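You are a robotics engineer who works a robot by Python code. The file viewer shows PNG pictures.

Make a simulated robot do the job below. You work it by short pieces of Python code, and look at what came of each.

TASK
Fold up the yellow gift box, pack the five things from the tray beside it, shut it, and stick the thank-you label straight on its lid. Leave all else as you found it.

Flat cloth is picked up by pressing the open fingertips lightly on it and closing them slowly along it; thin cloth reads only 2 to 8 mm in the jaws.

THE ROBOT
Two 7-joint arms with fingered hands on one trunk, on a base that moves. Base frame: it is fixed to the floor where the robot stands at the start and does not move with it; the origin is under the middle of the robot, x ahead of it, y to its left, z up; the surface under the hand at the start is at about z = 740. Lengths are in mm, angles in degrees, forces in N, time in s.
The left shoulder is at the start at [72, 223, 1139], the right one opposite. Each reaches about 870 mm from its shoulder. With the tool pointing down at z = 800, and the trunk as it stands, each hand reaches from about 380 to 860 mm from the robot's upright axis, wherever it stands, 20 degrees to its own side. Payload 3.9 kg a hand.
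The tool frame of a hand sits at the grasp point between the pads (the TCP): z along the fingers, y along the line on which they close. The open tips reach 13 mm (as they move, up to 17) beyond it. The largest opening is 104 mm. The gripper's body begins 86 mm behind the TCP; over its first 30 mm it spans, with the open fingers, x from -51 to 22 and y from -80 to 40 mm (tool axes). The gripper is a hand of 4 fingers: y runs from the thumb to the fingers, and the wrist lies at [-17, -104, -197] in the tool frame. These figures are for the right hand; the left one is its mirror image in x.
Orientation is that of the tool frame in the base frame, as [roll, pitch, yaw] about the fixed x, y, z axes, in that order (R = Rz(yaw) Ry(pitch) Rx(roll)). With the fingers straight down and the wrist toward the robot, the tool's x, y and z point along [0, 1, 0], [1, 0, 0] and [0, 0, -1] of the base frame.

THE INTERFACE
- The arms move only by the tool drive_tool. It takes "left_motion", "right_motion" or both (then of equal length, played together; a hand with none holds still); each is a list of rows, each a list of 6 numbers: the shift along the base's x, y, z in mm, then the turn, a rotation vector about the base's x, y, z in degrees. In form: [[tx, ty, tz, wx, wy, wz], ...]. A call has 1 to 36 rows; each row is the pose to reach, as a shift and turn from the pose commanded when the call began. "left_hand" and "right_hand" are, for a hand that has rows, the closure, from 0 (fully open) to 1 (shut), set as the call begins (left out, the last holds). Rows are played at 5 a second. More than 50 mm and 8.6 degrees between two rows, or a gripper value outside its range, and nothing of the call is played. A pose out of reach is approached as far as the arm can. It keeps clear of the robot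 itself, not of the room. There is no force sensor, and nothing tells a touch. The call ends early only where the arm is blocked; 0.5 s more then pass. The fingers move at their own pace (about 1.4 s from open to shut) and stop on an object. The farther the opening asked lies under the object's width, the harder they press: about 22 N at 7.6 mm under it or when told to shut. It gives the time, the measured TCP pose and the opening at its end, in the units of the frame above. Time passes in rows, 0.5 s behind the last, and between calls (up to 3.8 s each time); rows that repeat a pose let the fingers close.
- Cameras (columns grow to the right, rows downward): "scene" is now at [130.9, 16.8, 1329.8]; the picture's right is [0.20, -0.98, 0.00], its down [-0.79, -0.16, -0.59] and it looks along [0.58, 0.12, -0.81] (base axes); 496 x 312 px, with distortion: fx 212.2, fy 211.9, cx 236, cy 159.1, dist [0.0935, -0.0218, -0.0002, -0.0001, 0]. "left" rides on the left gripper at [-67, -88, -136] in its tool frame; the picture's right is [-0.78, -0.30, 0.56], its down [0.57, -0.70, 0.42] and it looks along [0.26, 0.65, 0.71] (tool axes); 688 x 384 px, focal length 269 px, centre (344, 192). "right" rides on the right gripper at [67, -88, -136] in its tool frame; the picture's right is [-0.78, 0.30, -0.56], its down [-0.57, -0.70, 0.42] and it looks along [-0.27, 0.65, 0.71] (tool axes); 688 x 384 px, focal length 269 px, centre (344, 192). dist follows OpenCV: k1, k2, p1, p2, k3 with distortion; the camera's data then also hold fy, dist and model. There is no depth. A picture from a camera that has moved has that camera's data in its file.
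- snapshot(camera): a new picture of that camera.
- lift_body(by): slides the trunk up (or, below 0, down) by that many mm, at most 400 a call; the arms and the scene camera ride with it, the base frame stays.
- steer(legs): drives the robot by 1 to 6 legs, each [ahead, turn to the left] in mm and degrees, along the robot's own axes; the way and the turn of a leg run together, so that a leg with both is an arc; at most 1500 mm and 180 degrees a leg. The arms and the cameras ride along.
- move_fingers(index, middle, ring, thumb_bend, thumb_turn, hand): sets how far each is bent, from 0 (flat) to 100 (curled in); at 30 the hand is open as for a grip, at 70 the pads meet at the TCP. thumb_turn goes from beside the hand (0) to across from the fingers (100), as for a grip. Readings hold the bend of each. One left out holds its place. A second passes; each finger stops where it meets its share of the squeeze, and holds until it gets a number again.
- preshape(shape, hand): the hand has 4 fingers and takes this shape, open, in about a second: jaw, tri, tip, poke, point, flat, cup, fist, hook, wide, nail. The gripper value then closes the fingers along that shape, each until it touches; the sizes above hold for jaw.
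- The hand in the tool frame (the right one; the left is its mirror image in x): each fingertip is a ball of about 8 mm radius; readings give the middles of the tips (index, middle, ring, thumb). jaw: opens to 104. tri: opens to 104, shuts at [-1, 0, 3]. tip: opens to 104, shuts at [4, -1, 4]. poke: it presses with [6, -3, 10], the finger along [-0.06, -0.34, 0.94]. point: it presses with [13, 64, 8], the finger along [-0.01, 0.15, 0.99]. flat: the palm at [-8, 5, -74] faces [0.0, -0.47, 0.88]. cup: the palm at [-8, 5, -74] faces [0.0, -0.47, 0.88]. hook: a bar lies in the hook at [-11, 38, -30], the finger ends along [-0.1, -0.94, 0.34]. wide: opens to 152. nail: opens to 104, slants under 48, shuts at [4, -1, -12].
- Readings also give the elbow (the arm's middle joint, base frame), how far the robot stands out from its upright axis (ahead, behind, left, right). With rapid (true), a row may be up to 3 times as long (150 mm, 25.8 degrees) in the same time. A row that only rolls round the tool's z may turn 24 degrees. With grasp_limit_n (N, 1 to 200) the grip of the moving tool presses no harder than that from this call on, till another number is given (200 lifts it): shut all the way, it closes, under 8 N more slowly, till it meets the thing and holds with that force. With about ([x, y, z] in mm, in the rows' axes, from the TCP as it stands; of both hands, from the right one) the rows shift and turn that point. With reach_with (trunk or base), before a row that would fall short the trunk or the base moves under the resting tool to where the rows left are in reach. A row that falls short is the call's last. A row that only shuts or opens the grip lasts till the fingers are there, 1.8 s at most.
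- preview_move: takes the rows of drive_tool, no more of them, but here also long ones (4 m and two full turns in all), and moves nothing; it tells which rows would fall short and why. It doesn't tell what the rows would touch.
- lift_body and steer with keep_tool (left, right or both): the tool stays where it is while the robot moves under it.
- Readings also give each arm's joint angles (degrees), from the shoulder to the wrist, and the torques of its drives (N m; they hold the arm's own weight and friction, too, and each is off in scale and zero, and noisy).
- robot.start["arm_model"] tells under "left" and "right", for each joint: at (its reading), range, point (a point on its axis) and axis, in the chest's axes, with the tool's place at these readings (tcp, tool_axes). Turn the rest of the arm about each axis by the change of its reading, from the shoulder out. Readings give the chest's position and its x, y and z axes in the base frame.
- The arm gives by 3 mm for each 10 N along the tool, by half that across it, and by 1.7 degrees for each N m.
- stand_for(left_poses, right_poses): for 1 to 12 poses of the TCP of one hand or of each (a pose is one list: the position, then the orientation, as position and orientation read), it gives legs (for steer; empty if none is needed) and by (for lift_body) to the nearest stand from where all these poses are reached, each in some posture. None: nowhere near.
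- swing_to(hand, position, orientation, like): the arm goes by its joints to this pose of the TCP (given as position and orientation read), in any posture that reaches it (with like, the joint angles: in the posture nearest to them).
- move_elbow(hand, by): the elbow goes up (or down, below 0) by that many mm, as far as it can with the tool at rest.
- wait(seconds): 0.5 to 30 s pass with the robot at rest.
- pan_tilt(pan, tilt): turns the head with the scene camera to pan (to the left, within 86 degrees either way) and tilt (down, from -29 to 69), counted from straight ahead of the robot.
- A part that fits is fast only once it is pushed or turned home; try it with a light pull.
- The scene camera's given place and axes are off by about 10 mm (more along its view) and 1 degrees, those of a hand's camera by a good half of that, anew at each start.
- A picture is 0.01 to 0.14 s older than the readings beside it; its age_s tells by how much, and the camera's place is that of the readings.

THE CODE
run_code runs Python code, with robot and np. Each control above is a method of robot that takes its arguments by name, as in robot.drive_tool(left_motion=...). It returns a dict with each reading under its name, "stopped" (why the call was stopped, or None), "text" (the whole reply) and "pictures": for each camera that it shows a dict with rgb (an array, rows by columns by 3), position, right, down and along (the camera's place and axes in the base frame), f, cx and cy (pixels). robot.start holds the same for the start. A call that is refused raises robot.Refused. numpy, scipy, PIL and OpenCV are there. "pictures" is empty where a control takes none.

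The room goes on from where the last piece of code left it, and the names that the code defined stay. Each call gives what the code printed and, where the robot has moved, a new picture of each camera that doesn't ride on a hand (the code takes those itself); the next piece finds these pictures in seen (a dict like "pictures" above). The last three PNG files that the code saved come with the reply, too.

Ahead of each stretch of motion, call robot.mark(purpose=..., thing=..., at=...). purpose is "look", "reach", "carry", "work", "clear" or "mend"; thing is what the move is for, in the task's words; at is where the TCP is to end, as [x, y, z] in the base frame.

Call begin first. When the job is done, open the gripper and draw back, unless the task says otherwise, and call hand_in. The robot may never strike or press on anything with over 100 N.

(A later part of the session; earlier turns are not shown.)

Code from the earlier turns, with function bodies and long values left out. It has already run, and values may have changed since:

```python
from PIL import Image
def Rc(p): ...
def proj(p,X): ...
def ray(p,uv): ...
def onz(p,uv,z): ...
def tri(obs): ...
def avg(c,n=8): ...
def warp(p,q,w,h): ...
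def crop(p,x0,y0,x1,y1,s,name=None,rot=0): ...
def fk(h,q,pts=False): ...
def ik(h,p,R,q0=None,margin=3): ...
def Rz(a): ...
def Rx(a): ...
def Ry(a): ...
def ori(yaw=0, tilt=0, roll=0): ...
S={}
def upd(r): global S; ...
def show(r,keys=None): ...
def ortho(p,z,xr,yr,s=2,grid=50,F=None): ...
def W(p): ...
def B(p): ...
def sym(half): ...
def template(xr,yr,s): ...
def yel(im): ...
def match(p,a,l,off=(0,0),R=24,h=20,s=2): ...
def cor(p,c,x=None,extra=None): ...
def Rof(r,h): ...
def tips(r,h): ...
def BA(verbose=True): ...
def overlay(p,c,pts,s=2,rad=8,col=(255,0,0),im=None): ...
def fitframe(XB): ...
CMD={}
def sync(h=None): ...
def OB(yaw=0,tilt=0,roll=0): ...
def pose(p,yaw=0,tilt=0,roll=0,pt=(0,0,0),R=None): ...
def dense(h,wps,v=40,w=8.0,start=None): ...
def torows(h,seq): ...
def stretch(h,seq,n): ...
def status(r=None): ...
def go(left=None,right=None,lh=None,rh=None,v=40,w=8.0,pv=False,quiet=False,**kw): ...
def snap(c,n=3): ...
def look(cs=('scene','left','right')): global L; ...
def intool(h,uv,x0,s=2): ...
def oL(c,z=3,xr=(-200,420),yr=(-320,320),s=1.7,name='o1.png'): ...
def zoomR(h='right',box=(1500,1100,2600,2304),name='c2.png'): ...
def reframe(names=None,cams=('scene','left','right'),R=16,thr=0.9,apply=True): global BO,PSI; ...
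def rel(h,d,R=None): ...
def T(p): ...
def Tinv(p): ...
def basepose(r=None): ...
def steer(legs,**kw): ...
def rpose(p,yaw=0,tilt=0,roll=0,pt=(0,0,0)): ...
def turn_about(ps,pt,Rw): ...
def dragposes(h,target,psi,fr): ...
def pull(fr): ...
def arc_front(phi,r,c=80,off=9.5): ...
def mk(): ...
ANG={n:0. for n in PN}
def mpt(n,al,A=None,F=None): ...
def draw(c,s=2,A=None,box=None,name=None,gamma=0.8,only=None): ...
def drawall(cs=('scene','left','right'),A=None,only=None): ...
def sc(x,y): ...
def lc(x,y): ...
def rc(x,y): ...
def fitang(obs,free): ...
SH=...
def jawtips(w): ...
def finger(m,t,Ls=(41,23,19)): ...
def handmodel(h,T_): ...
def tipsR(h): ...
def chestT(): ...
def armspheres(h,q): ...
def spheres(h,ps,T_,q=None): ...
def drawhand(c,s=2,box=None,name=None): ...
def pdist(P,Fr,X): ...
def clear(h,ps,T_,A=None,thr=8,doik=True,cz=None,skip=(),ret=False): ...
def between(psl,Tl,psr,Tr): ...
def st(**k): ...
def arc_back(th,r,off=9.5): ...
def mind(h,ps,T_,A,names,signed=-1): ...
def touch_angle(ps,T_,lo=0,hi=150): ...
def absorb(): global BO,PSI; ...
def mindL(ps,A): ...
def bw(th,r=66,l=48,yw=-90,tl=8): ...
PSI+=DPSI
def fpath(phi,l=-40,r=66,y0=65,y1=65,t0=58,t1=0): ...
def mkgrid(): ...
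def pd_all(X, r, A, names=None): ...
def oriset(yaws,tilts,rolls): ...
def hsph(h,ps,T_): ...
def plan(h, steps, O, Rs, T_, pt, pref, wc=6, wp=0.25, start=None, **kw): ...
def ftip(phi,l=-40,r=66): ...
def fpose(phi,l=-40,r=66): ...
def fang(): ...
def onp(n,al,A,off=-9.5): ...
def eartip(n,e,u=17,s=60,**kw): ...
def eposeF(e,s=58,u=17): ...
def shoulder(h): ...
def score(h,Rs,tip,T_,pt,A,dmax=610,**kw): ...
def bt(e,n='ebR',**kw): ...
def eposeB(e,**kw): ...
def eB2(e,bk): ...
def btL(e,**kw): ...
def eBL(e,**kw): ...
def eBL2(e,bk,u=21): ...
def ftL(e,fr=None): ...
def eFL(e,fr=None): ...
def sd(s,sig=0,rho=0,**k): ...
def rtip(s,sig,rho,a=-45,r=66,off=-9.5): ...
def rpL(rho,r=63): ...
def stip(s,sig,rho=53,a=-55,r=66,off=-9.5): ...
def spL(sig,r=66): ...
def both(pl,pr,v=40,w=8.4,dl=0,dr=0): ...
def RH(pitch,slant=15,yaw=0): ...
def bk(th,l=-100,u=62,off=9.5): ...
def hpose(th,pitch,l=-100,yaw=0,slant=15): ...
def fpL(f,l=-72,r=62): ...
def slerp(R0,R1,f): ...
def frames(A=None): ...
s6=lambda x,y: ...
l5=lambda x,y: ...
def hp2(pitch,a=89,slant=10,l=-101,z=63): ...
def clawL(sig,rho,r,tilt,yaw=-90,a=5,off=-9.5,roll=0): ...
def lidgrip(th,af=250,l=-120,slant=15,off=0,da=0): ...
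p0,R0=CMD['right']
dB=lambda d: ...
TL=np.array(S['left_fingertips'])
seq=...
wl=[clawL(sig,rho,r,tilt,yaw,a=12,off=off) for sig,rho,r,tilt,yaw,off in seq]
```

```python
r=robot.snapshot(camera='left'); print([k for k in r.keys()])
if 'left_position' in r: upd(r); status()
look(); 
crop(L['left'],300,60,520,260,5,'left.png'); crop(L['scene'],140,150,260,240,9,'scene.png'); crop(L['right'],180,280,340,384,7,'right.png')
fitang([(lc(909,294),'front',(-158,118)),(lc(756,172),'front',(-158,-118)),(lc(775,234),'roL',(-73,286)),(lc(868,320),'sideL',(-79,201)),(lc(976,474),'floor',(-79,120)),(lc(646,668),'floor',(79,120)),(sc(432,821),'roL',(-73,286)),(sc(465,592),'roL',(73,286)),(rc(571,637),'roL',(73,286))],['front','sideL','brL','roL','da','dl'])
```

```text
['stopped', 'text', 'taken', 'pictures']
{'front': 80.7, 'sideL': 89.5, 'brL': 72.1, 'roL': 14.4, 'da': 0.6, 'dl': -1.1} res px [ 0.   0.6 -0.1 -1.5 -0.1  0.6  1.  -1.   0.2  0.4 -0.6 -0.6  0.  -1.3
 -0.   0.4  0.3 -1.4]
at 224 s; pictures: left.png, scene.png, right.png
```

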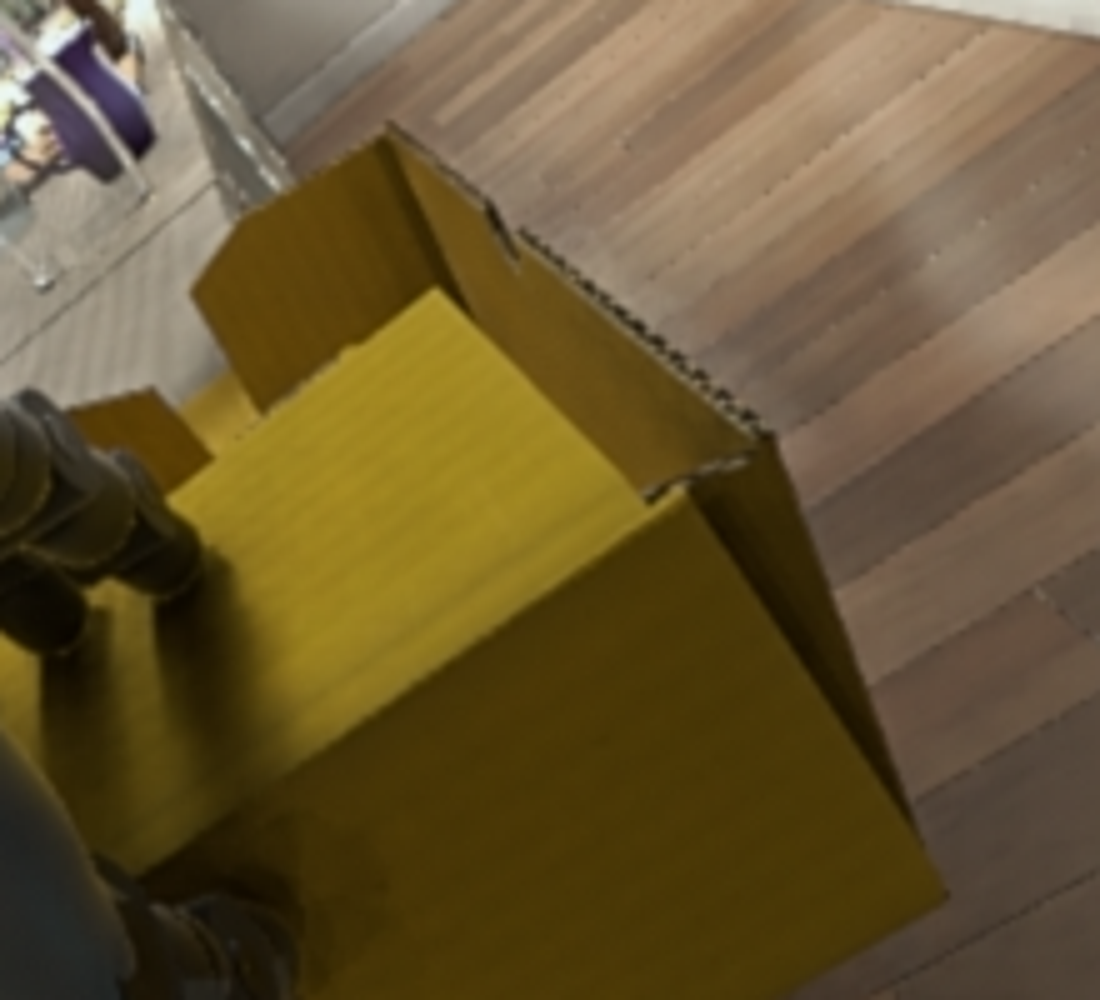

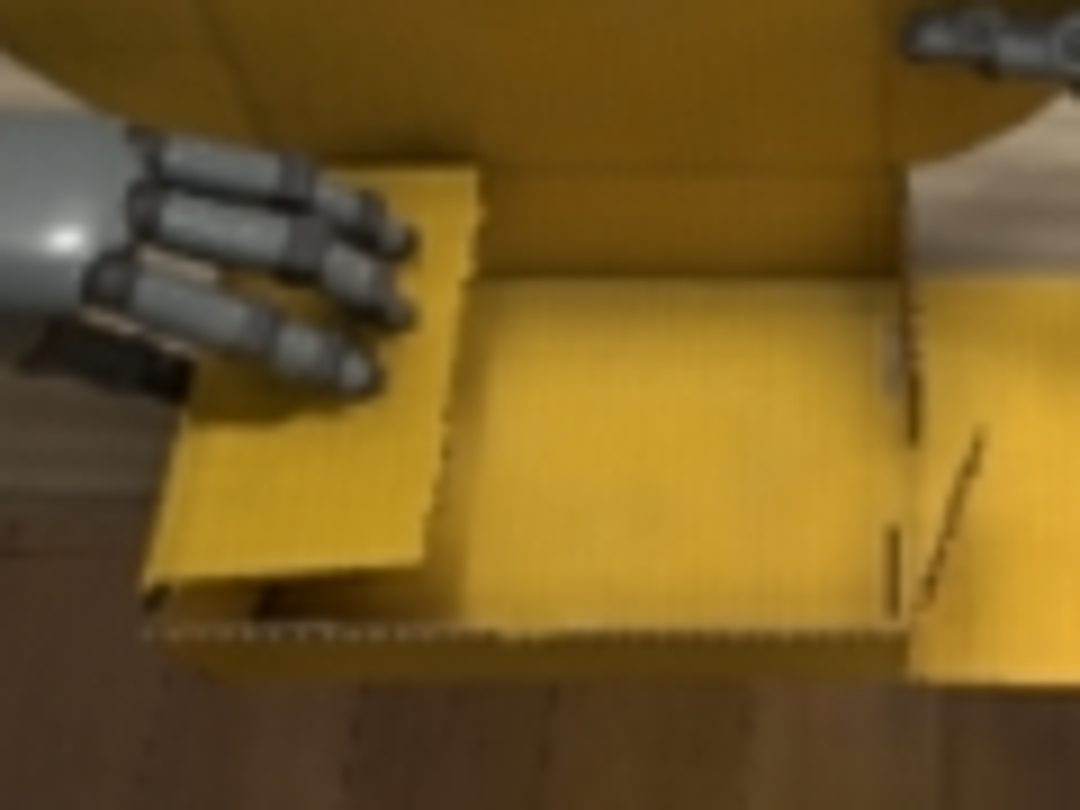

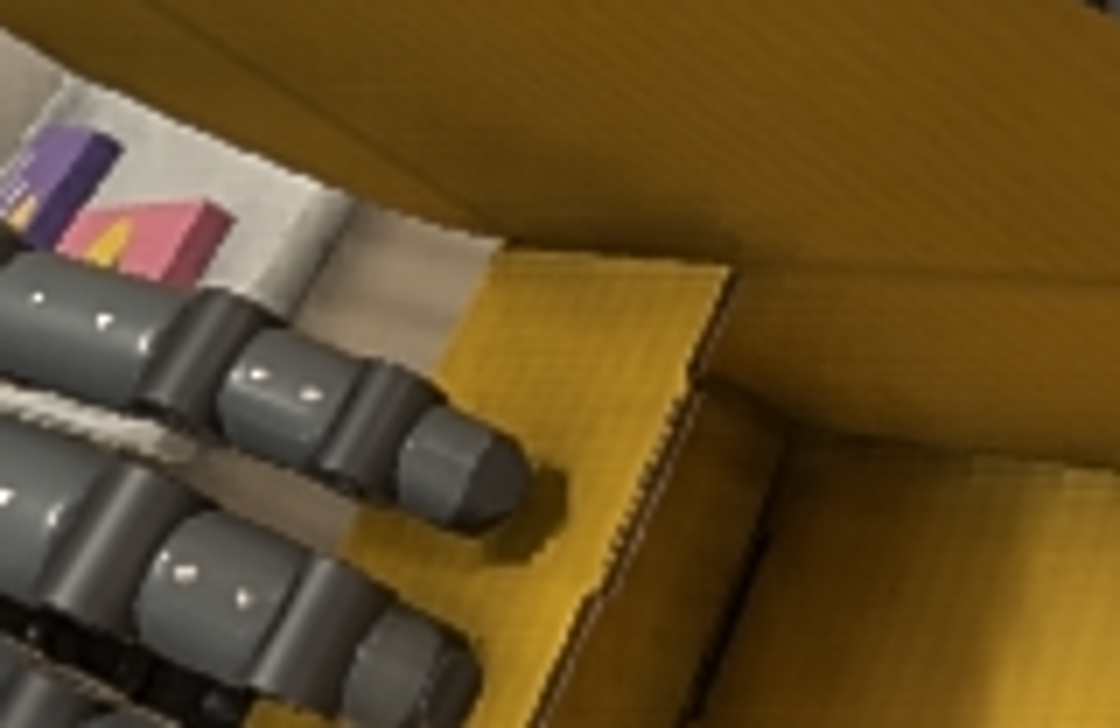

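```python
absorb()
THL=TL[3].copy()
wl=[pose((0,132,z),-90,t,0,pt=THL) for z,t in ((62,15),(57,9),(50,4),(43,1),(37,0))]
for ps in wl: print(B(ps[0]).round(),B(TL@ps[1].T+ps[0]).round().tolist())
robot.mark(purpose='work',thing='left roll-over flap of the gift box',at=wl[-1][0].tolist())
go(left=wl,v=9,w=5)
ANG.update(brL=90.,roL=42.)
look(); drawall()
```

```text
box T [296.8 433.3 739. ] 0.9
[ -0. 124.  67.] [[-13.0, 63.0, 83.0], [11.0, 53.0, 83.0], [36.0, 57.0, 87.0], [0.0, 132.0, 62.0]]
[ -0. 123.  61.] [[-13.0, 61.0, 71.0], [11.0, 52.0, 70.0], [36.0, 55.0, 74.0], [0.0, 132.0, 57.0]]
[ -0. 123.  53.] [[-13.0, 60.0, 58.0], [11.0, 51.0, 56.0], [36.0, 54.0, 61.0], [0.0, 132.0, 50.0]]
[ -0. 123.  45.] [[-13.0, 60.0, 47.0], [11.0, 51.0, 45.0], [36.0, 53.0, 49.0], [0.0, 132.0, 43.0]]
[ -0. 123.  39.] [[-13.0, 60.0, 40.0], [11.0, 51.0, 37.0], [36.0, 53.0, 42.0], [0.0, 132.0, 37.0]]
t 226.2 rows 7 chest z 1218.8
 left B=[  2.7 121.1  63.9] err=[ 2.9 -1.6 24.7] rot=[-5.1 -2.2 -0.2] w=69.0 fingers bend=[18.0, 18.0, 21.0, 68.0, 100.0]
   q=[8.3, 62.6, -27.7, 110.3, 96.2, -61.8, -68.9] tq=[-4.54, 4.73, -6.89, -2.61, -2.74, -0.8, -0.17]
   tipsB=[[-12.2, 47.9, 75.2], [12.8, 41.4, 73.2], [38.4, 49.8, 76.1], [3.1, 128.9, 61.3]]
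 right B=[  80.5 -122.8  175. ] err=[-1.3  0.7  3.1] rot=[-0.2 -0.7 -0.2] w=0.2 jaw bend=[71.0, 71.0, 71.0, 68.0, 100.0]
   q=[33.7, 61.7, -64.5, 114.6, 116.3, 7.5, 22.9] tq=[10.41, 3.9, 3.67, 3.65, -0.13, -0.4, -0.3]
   tipsB=[[83.6, -117.3, 180.7], [82.8, -121.5, 163.8], [83.8, -129.8, 145.0], [69.6, -120.7, 174.6]]
at 226 s; pictures: scene, scene.png, left.png, right.png
```

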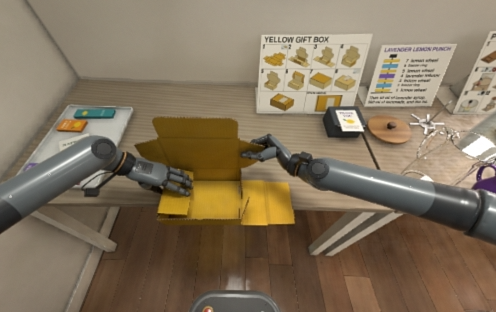

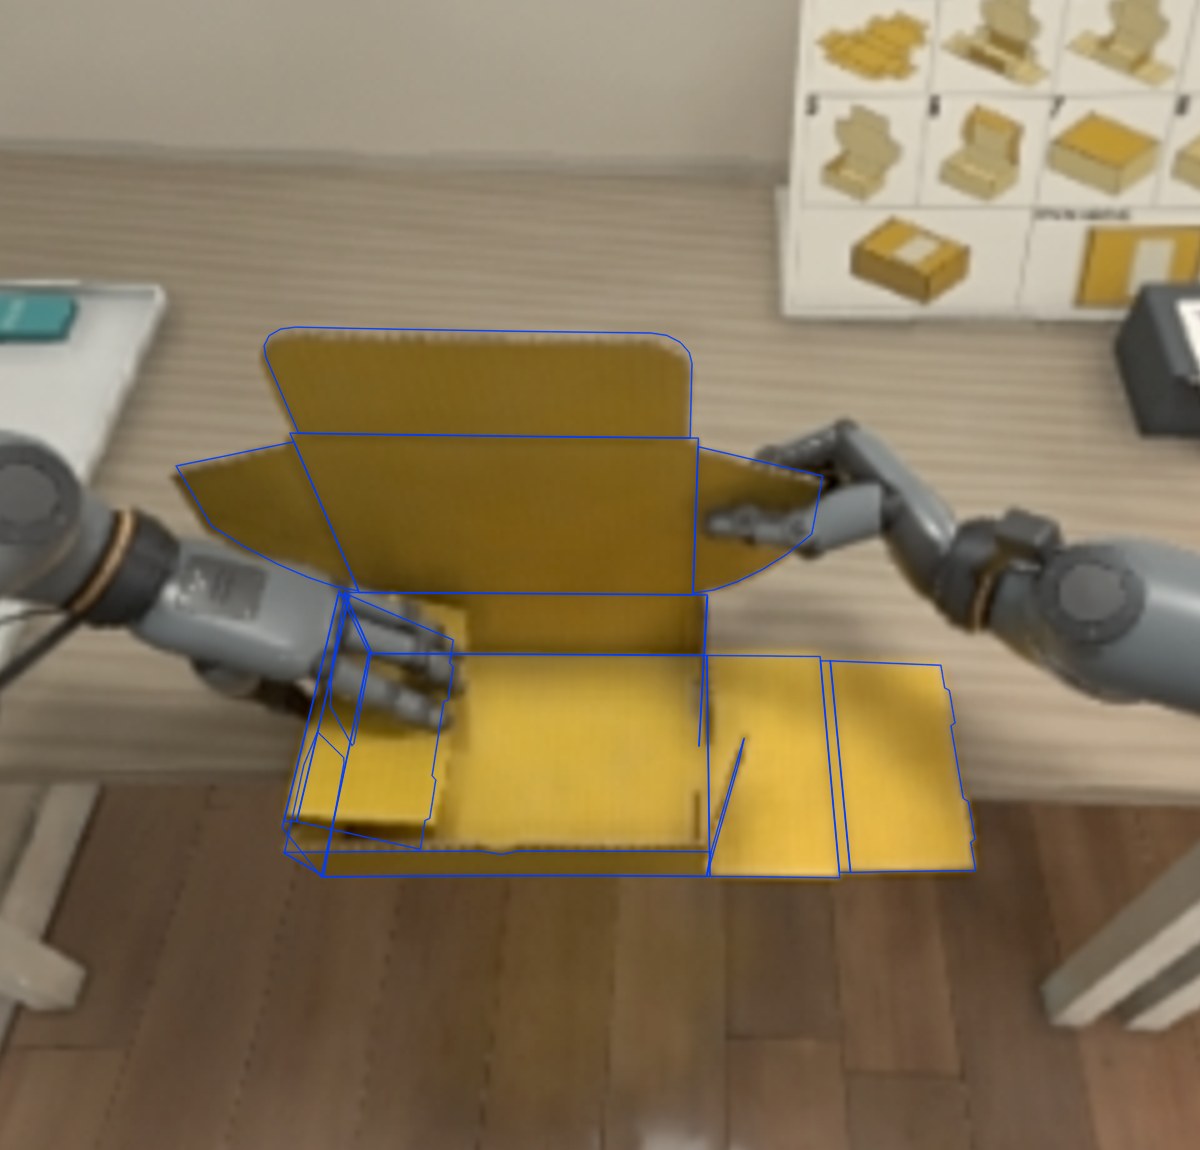

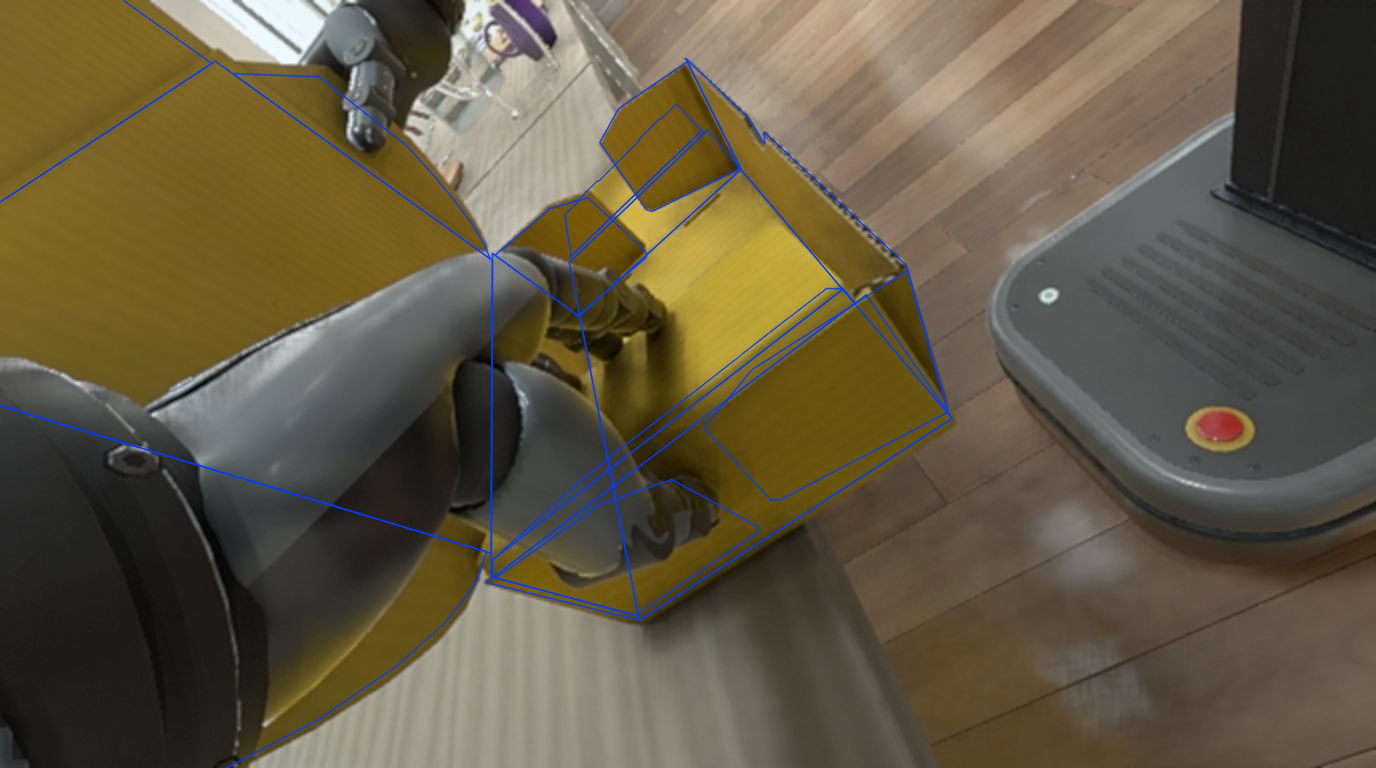

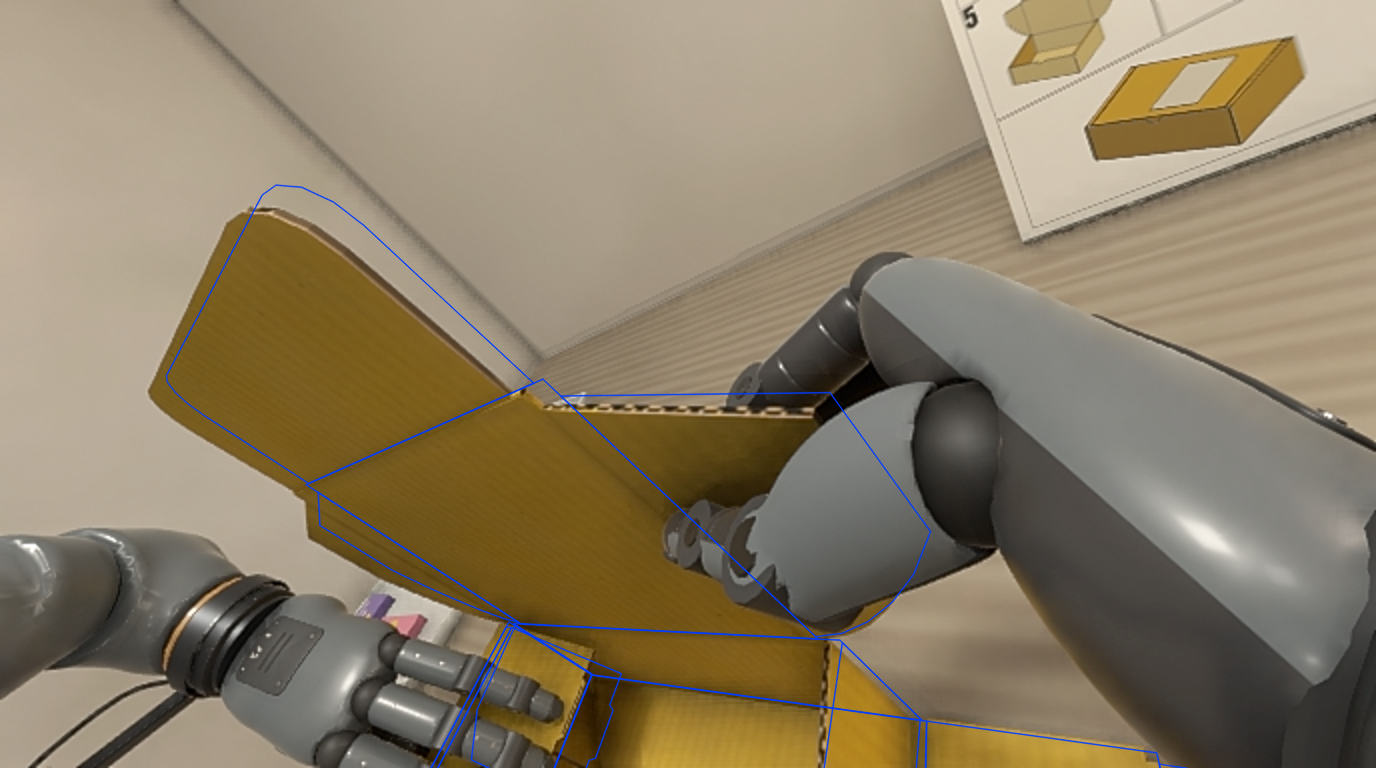

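```python
def cropg(c,x0,y0,x1,y1,s,name,g=0.6):
    im=np.array(crop(L[c],x0,y0,x1,y1,s)).astype(float)/255; Image.fromarray((255*im**g).astype(np.uint8)).save(name)
cropg('right',230,290,350,384,9,'right.png'); cropg('left',330,60,490,220,6.5,'left.png'); cropg('scene',145,155,225,235,12,'scene.png')
```

```text
at 226 s; pictures: right.png, left.png, scene.png
```

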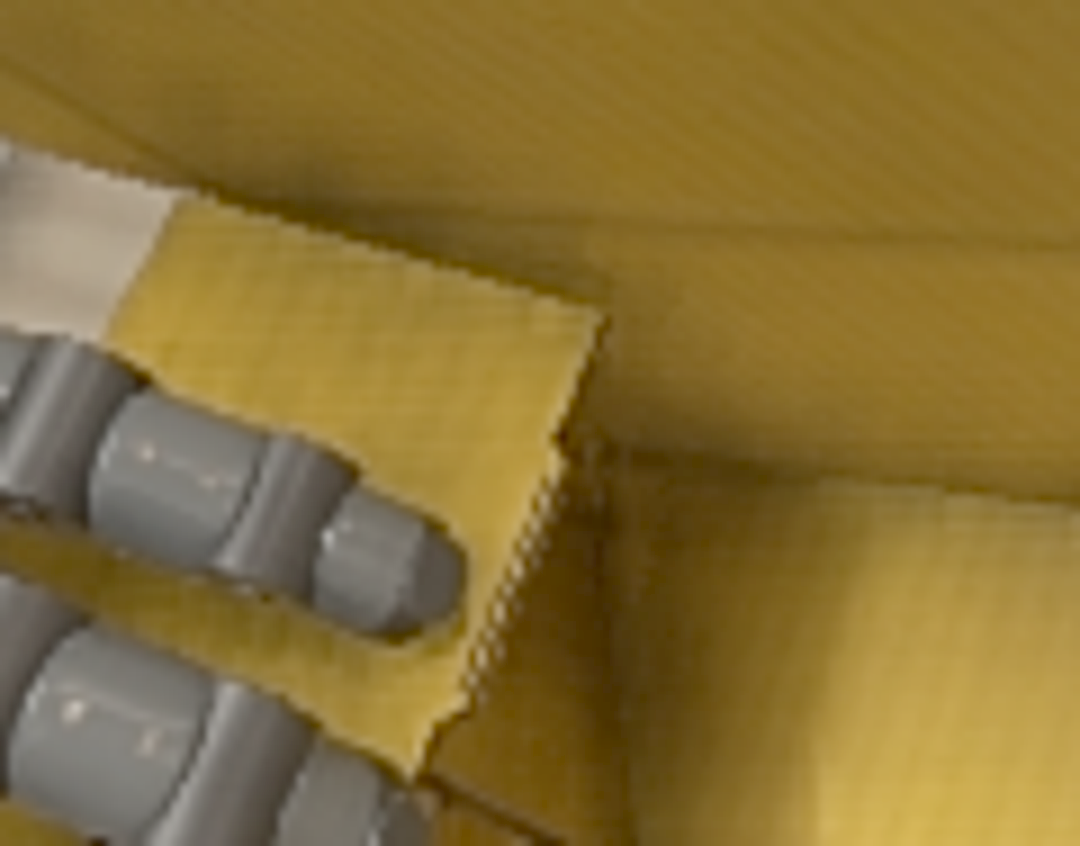

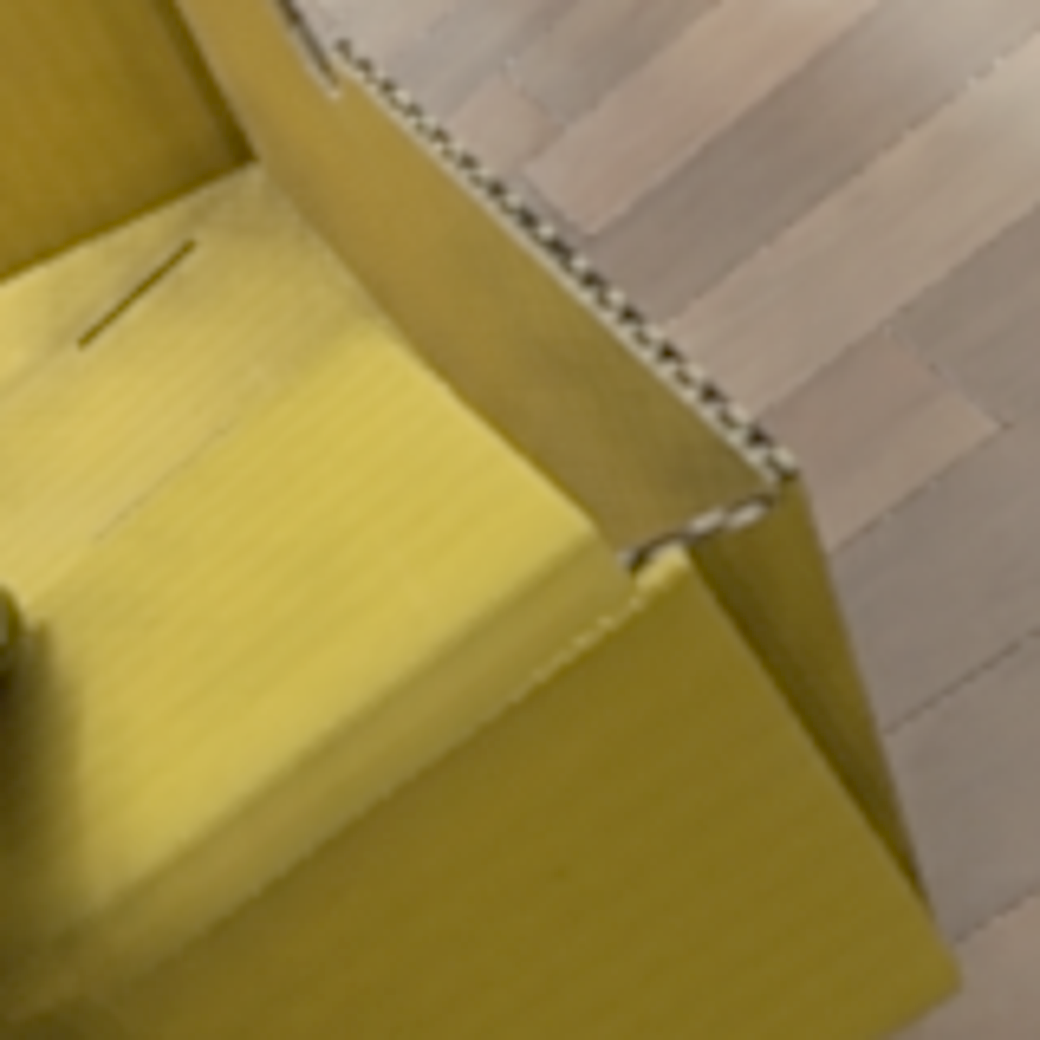

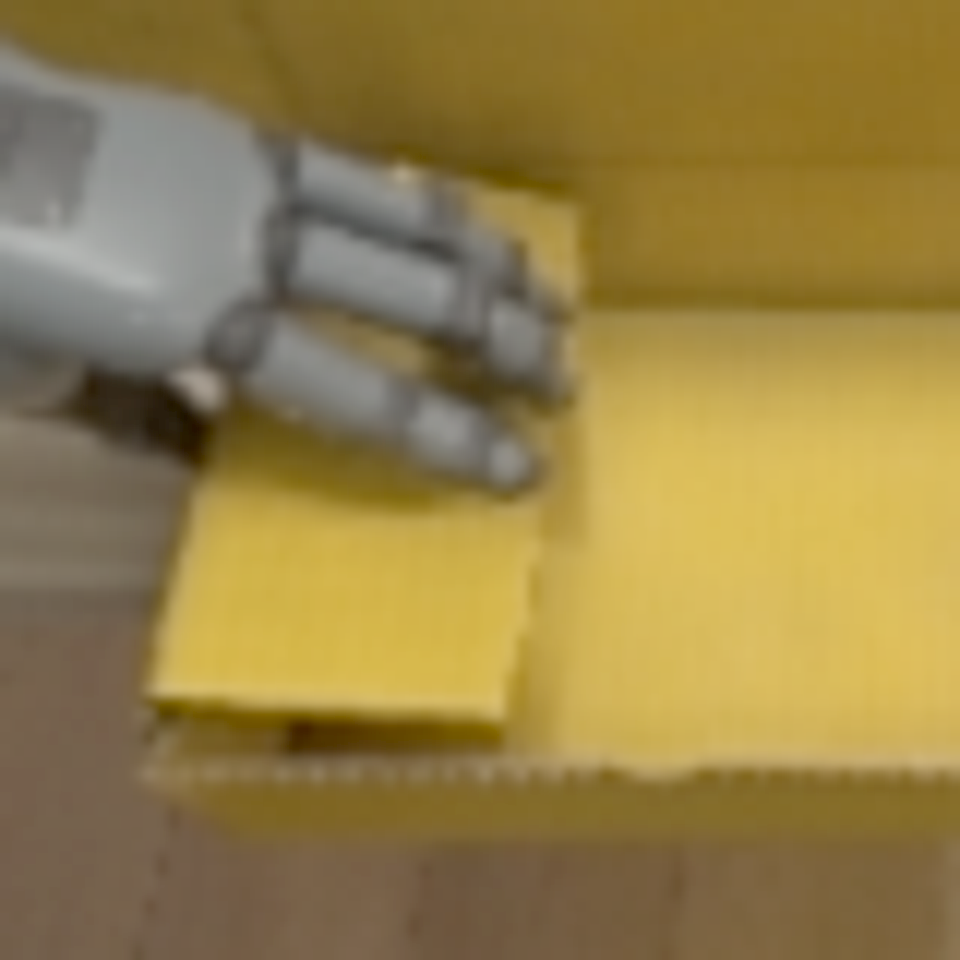

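```python
wl=[pose((0,133,52),-90,5,0,pt=THL),pose((0,135,62),-90,12,0,pt=THL),pose((0,138,68),-90,20,0,pt=THL)]
robot.mark(purpose='mend',thing='left roll-over flap of the gift box',at=wl[-1][0].tolist())
go(left=wl,v=16,w=8)
ANG.update(brL=46.,roL=44.,sideL=85.,ebL=92.)
look(); drawall(('scene','left')); cropg('right',200,280,350,384,7.5,'right.png')
```

```text
t 227.3 rows 3 chest z 1218.0
 left B=[  0.6 129.1  74.7] err=[ 0.8 -1.   1.5] rot=[-0.  0. -0.] w=58.0 fingers bend=[25.0, 23.0, 22.0, 68.0, 100.0]
   q=[4.0, 59.6, -18.6, 101.6, 114.2, -68.8, -83.2] tq=[9.27, 10.39, 7.96, 5.17, 0.65, 0.02, 0.01]
   tipsB=[[-12.5, 67.0, 98.1], [11.7, 60.5, 94.6], [36.0, 65.0, 102.9], [-1.0, 134.4, 72.7]]
 right B=[  84.6 -123.1  174.5] err=[2.9 0.5 2.6] rot=[ 0.  -0.4 -0.3] w=0.2 jaw bend=[71.0, 71.0, 71.0, 68.0, 100.0]
   q=[34.5, 61.9, -64.9, 114.9, 117.1, 7.8, 22.8] tq=[8.55, 3.97, 3.57, 1.86, -0.4, -0.46, -0.39]
   tipsB=[[87.8, -117.6, 180.2], [86.9, -121.7, 163.3], [87.8, -129.9, 144.5], [73.8, -120.9, 174.1]]
at 227 s; pictures: scene, scene.png, left.png, right.png
```

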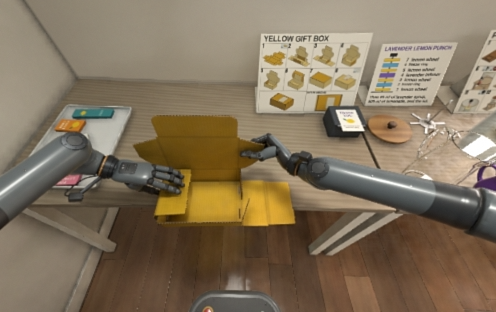

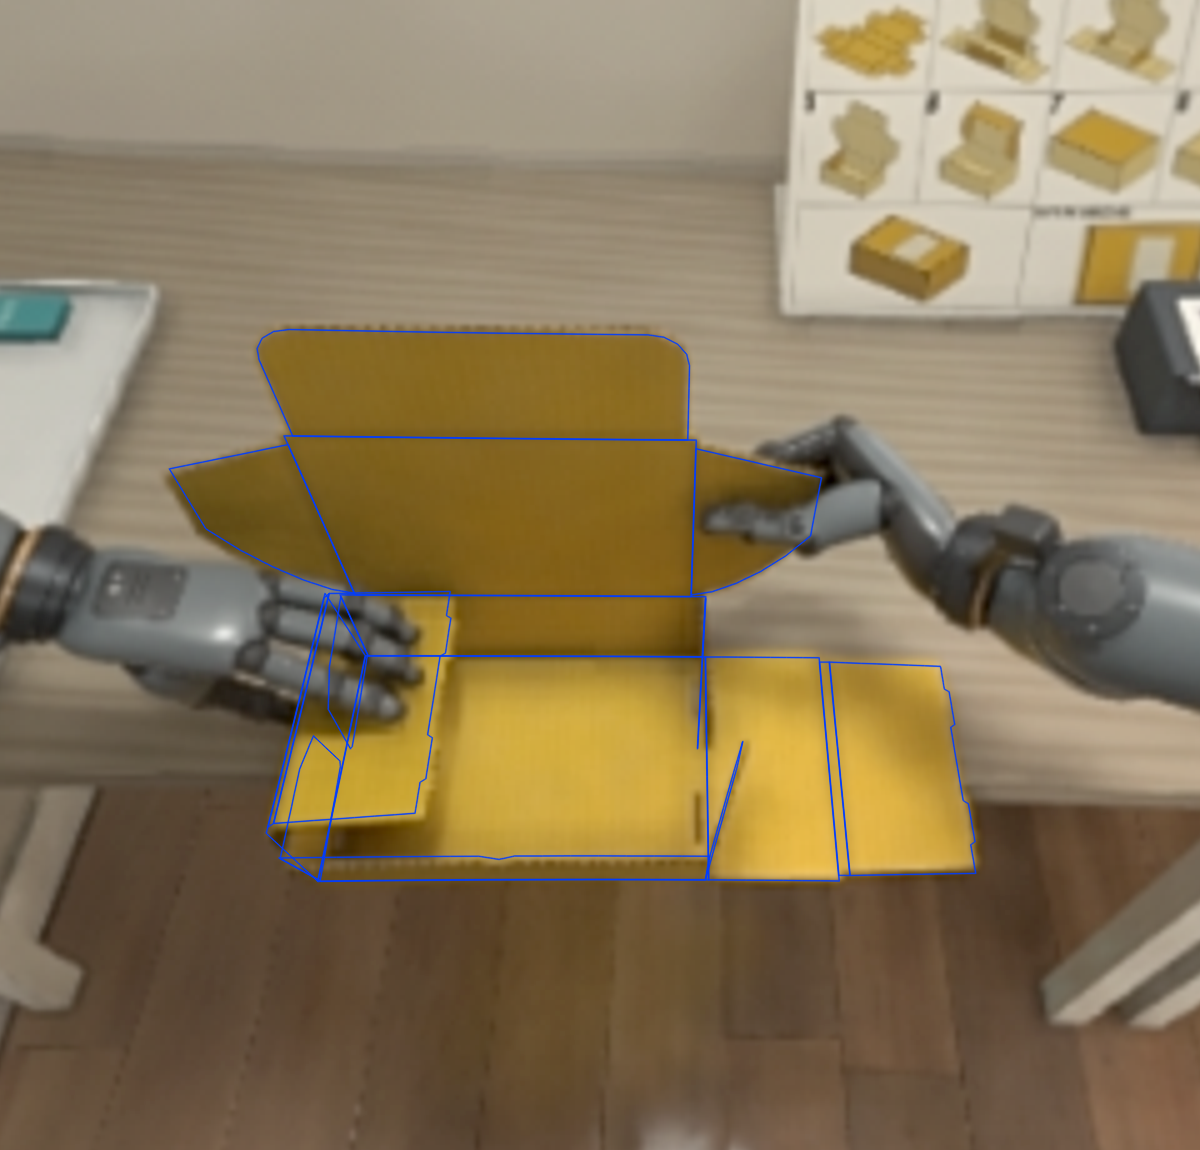

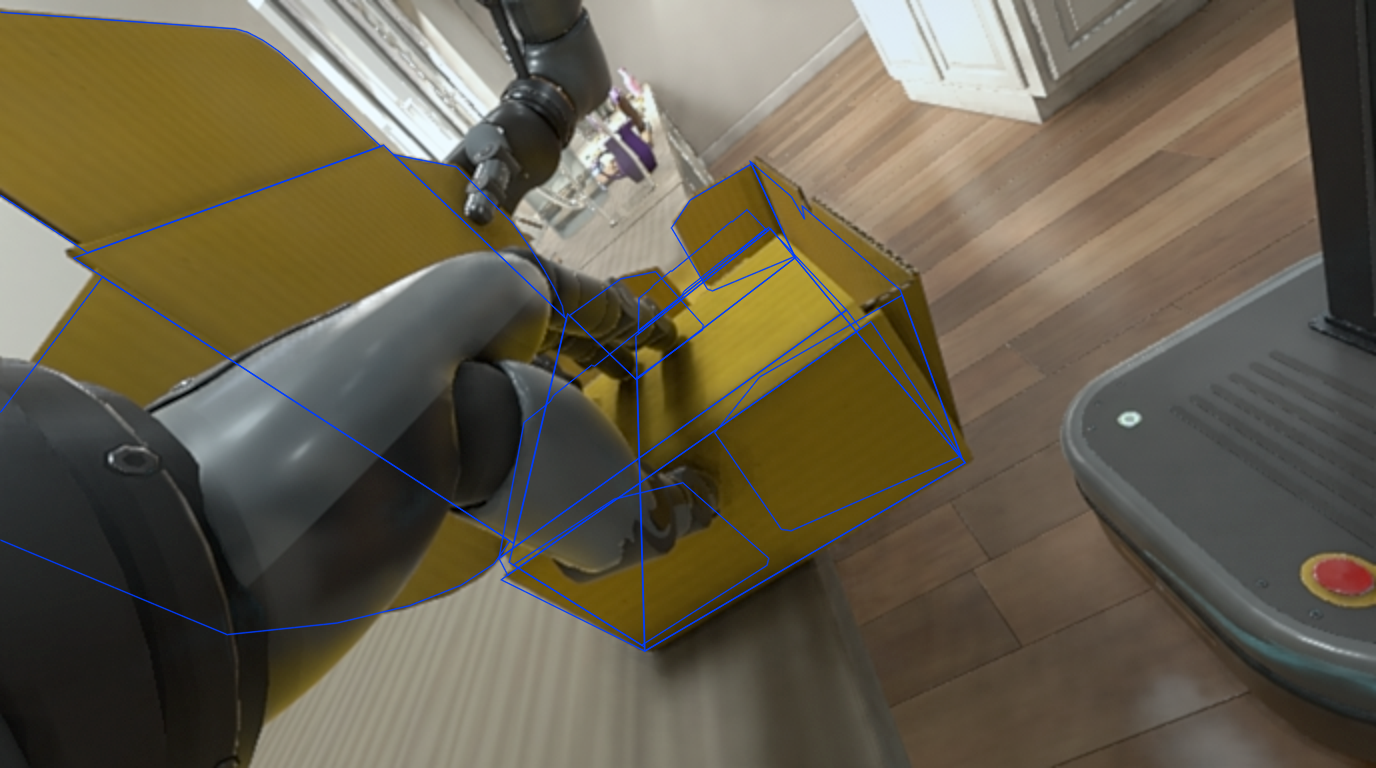

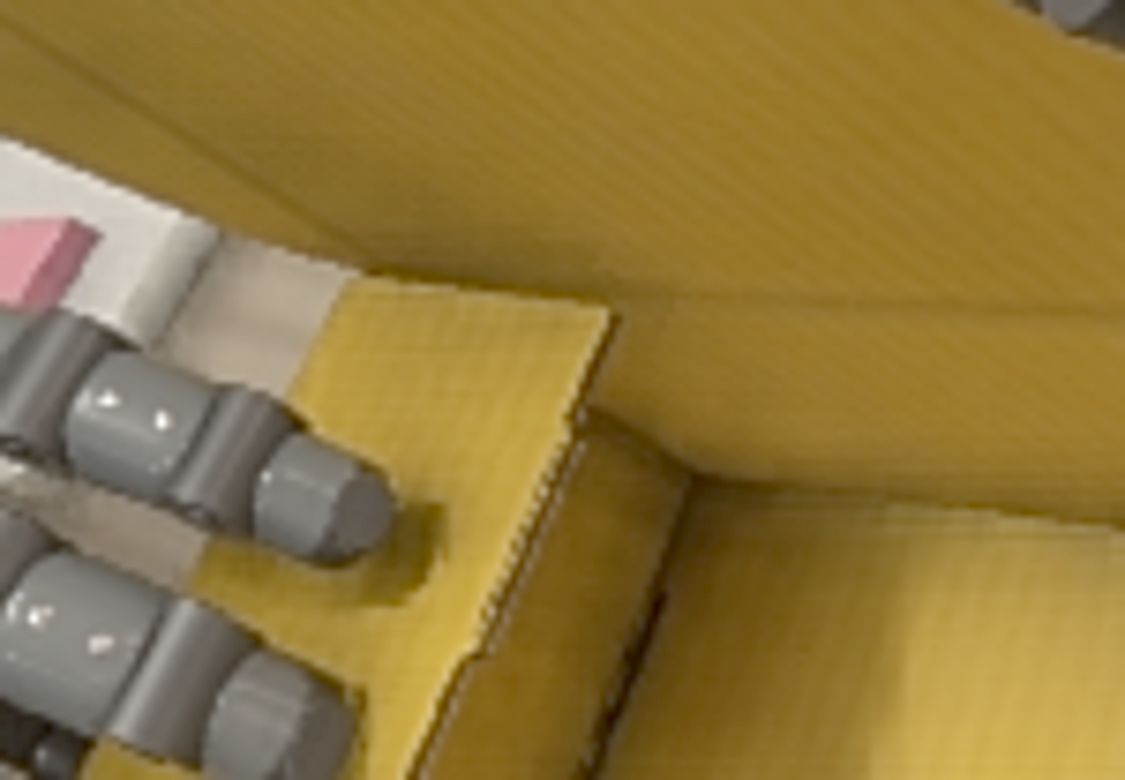

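```python
TL=np.array(S['left_fingertips']); print(TL); MLp=TL[1].copy(); THL=TL[3].copy()
def errz(h): return (np.array(S[h+'_position'])-CMD[h][0])@Rz(PSI)
wl=[pose((11,l,z),-90,t,0,pt=MLp) for l,z,t in ((60,84,15),(61.5,72,10),(65,60,5))]
for ps in wl: print(B(ps[0]).round(),B(TL@ps[1].T+ps[0]).round().tolist())
robot.mark(purpose='work',thing='left roll-over flap of the gift box',at=wl[-1][0].tolist())
go(left=wl[:2],v=7,w=5)
if errz('left')[2]<4.5: go(left=wl[2:],v=7,w=5)
ANG.update(brL=60.,roL=65.,sideL=86.,front=79.)
look(); drawall(('scene','left')); cropg('right',200,280,350,384,7.5,'right.png')
```

```text
[[-13.   66.3  -0.8]
 [ 11.2  71.2   4.7]
 [ 35.5  69.8  -4.6]
 [ -1.6  -5.7   0.1]]
[ -0. 130.  70.] [[-13.0, 66.0, 88.0], [11.0, 60.0, 84.0], [35.0, 64.0, 93.0], [-2.0, 135.0, 69.0]]
[ -0. 132.  64.] [[-13.0, 67.0, 77.0], [11.0, 62.0, 72.0], [35.0, 64.0, 81.0], [-2.0, 138.0, 63.0]]
[ -0. 136.  58.] [[-13.0, 70.0, 65.0], [11.0, 65.0, 60.0], [35.0, 67.0, 69.0], [-2.0, 142.0, 58.0]]
t 228.1 rows 2 chest z 1219.2
 left B=[ -0.5 128.9  71.5] err=[-0.3 -3.5  7.2] rot=[-0.9 -0.1 -0.1] w=57.5 fingers bend=[25.0, 22.0, 23.0, 72.0, 100.0]
   q=[6.1, 62.4, -23.1, 107.1, 104.9, -65.1, -74.8] tq=[5.42, 9.95, 6.17, 2.07, -0.8, -0.33, -0.17]
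   tipsB=[[-13.7, 64.0, 84.8], [10.2, 57.1, 81.1], [35.7, 60.9, 87.7], [0.1, 134.0, 69.2]]
 right B=[  83.8 -122.3  174.5] err=[2.1 1.3 2.6] rot=[ 0.  -0.5 -0.3] w=0.2 jaw bend=[71.0, 71.0, 71.0, 68.0, 100.0]
   q=[34.3, 61.8, -64.8, 114.8, 116.9, 7.7, 22.8] tq=[8.73, 4.28, 3.54, 2.48, -0.38, -0.48, -0.37]
   tipsB=[[87.0, -116.8, 180.2], [86.1, -120.9, 163.3], [87.1, -129.1, 144.5], [73.0, -120.1, 174.1]]
at 228 s; pictures: scene, scene.png, left.png, right.png
```

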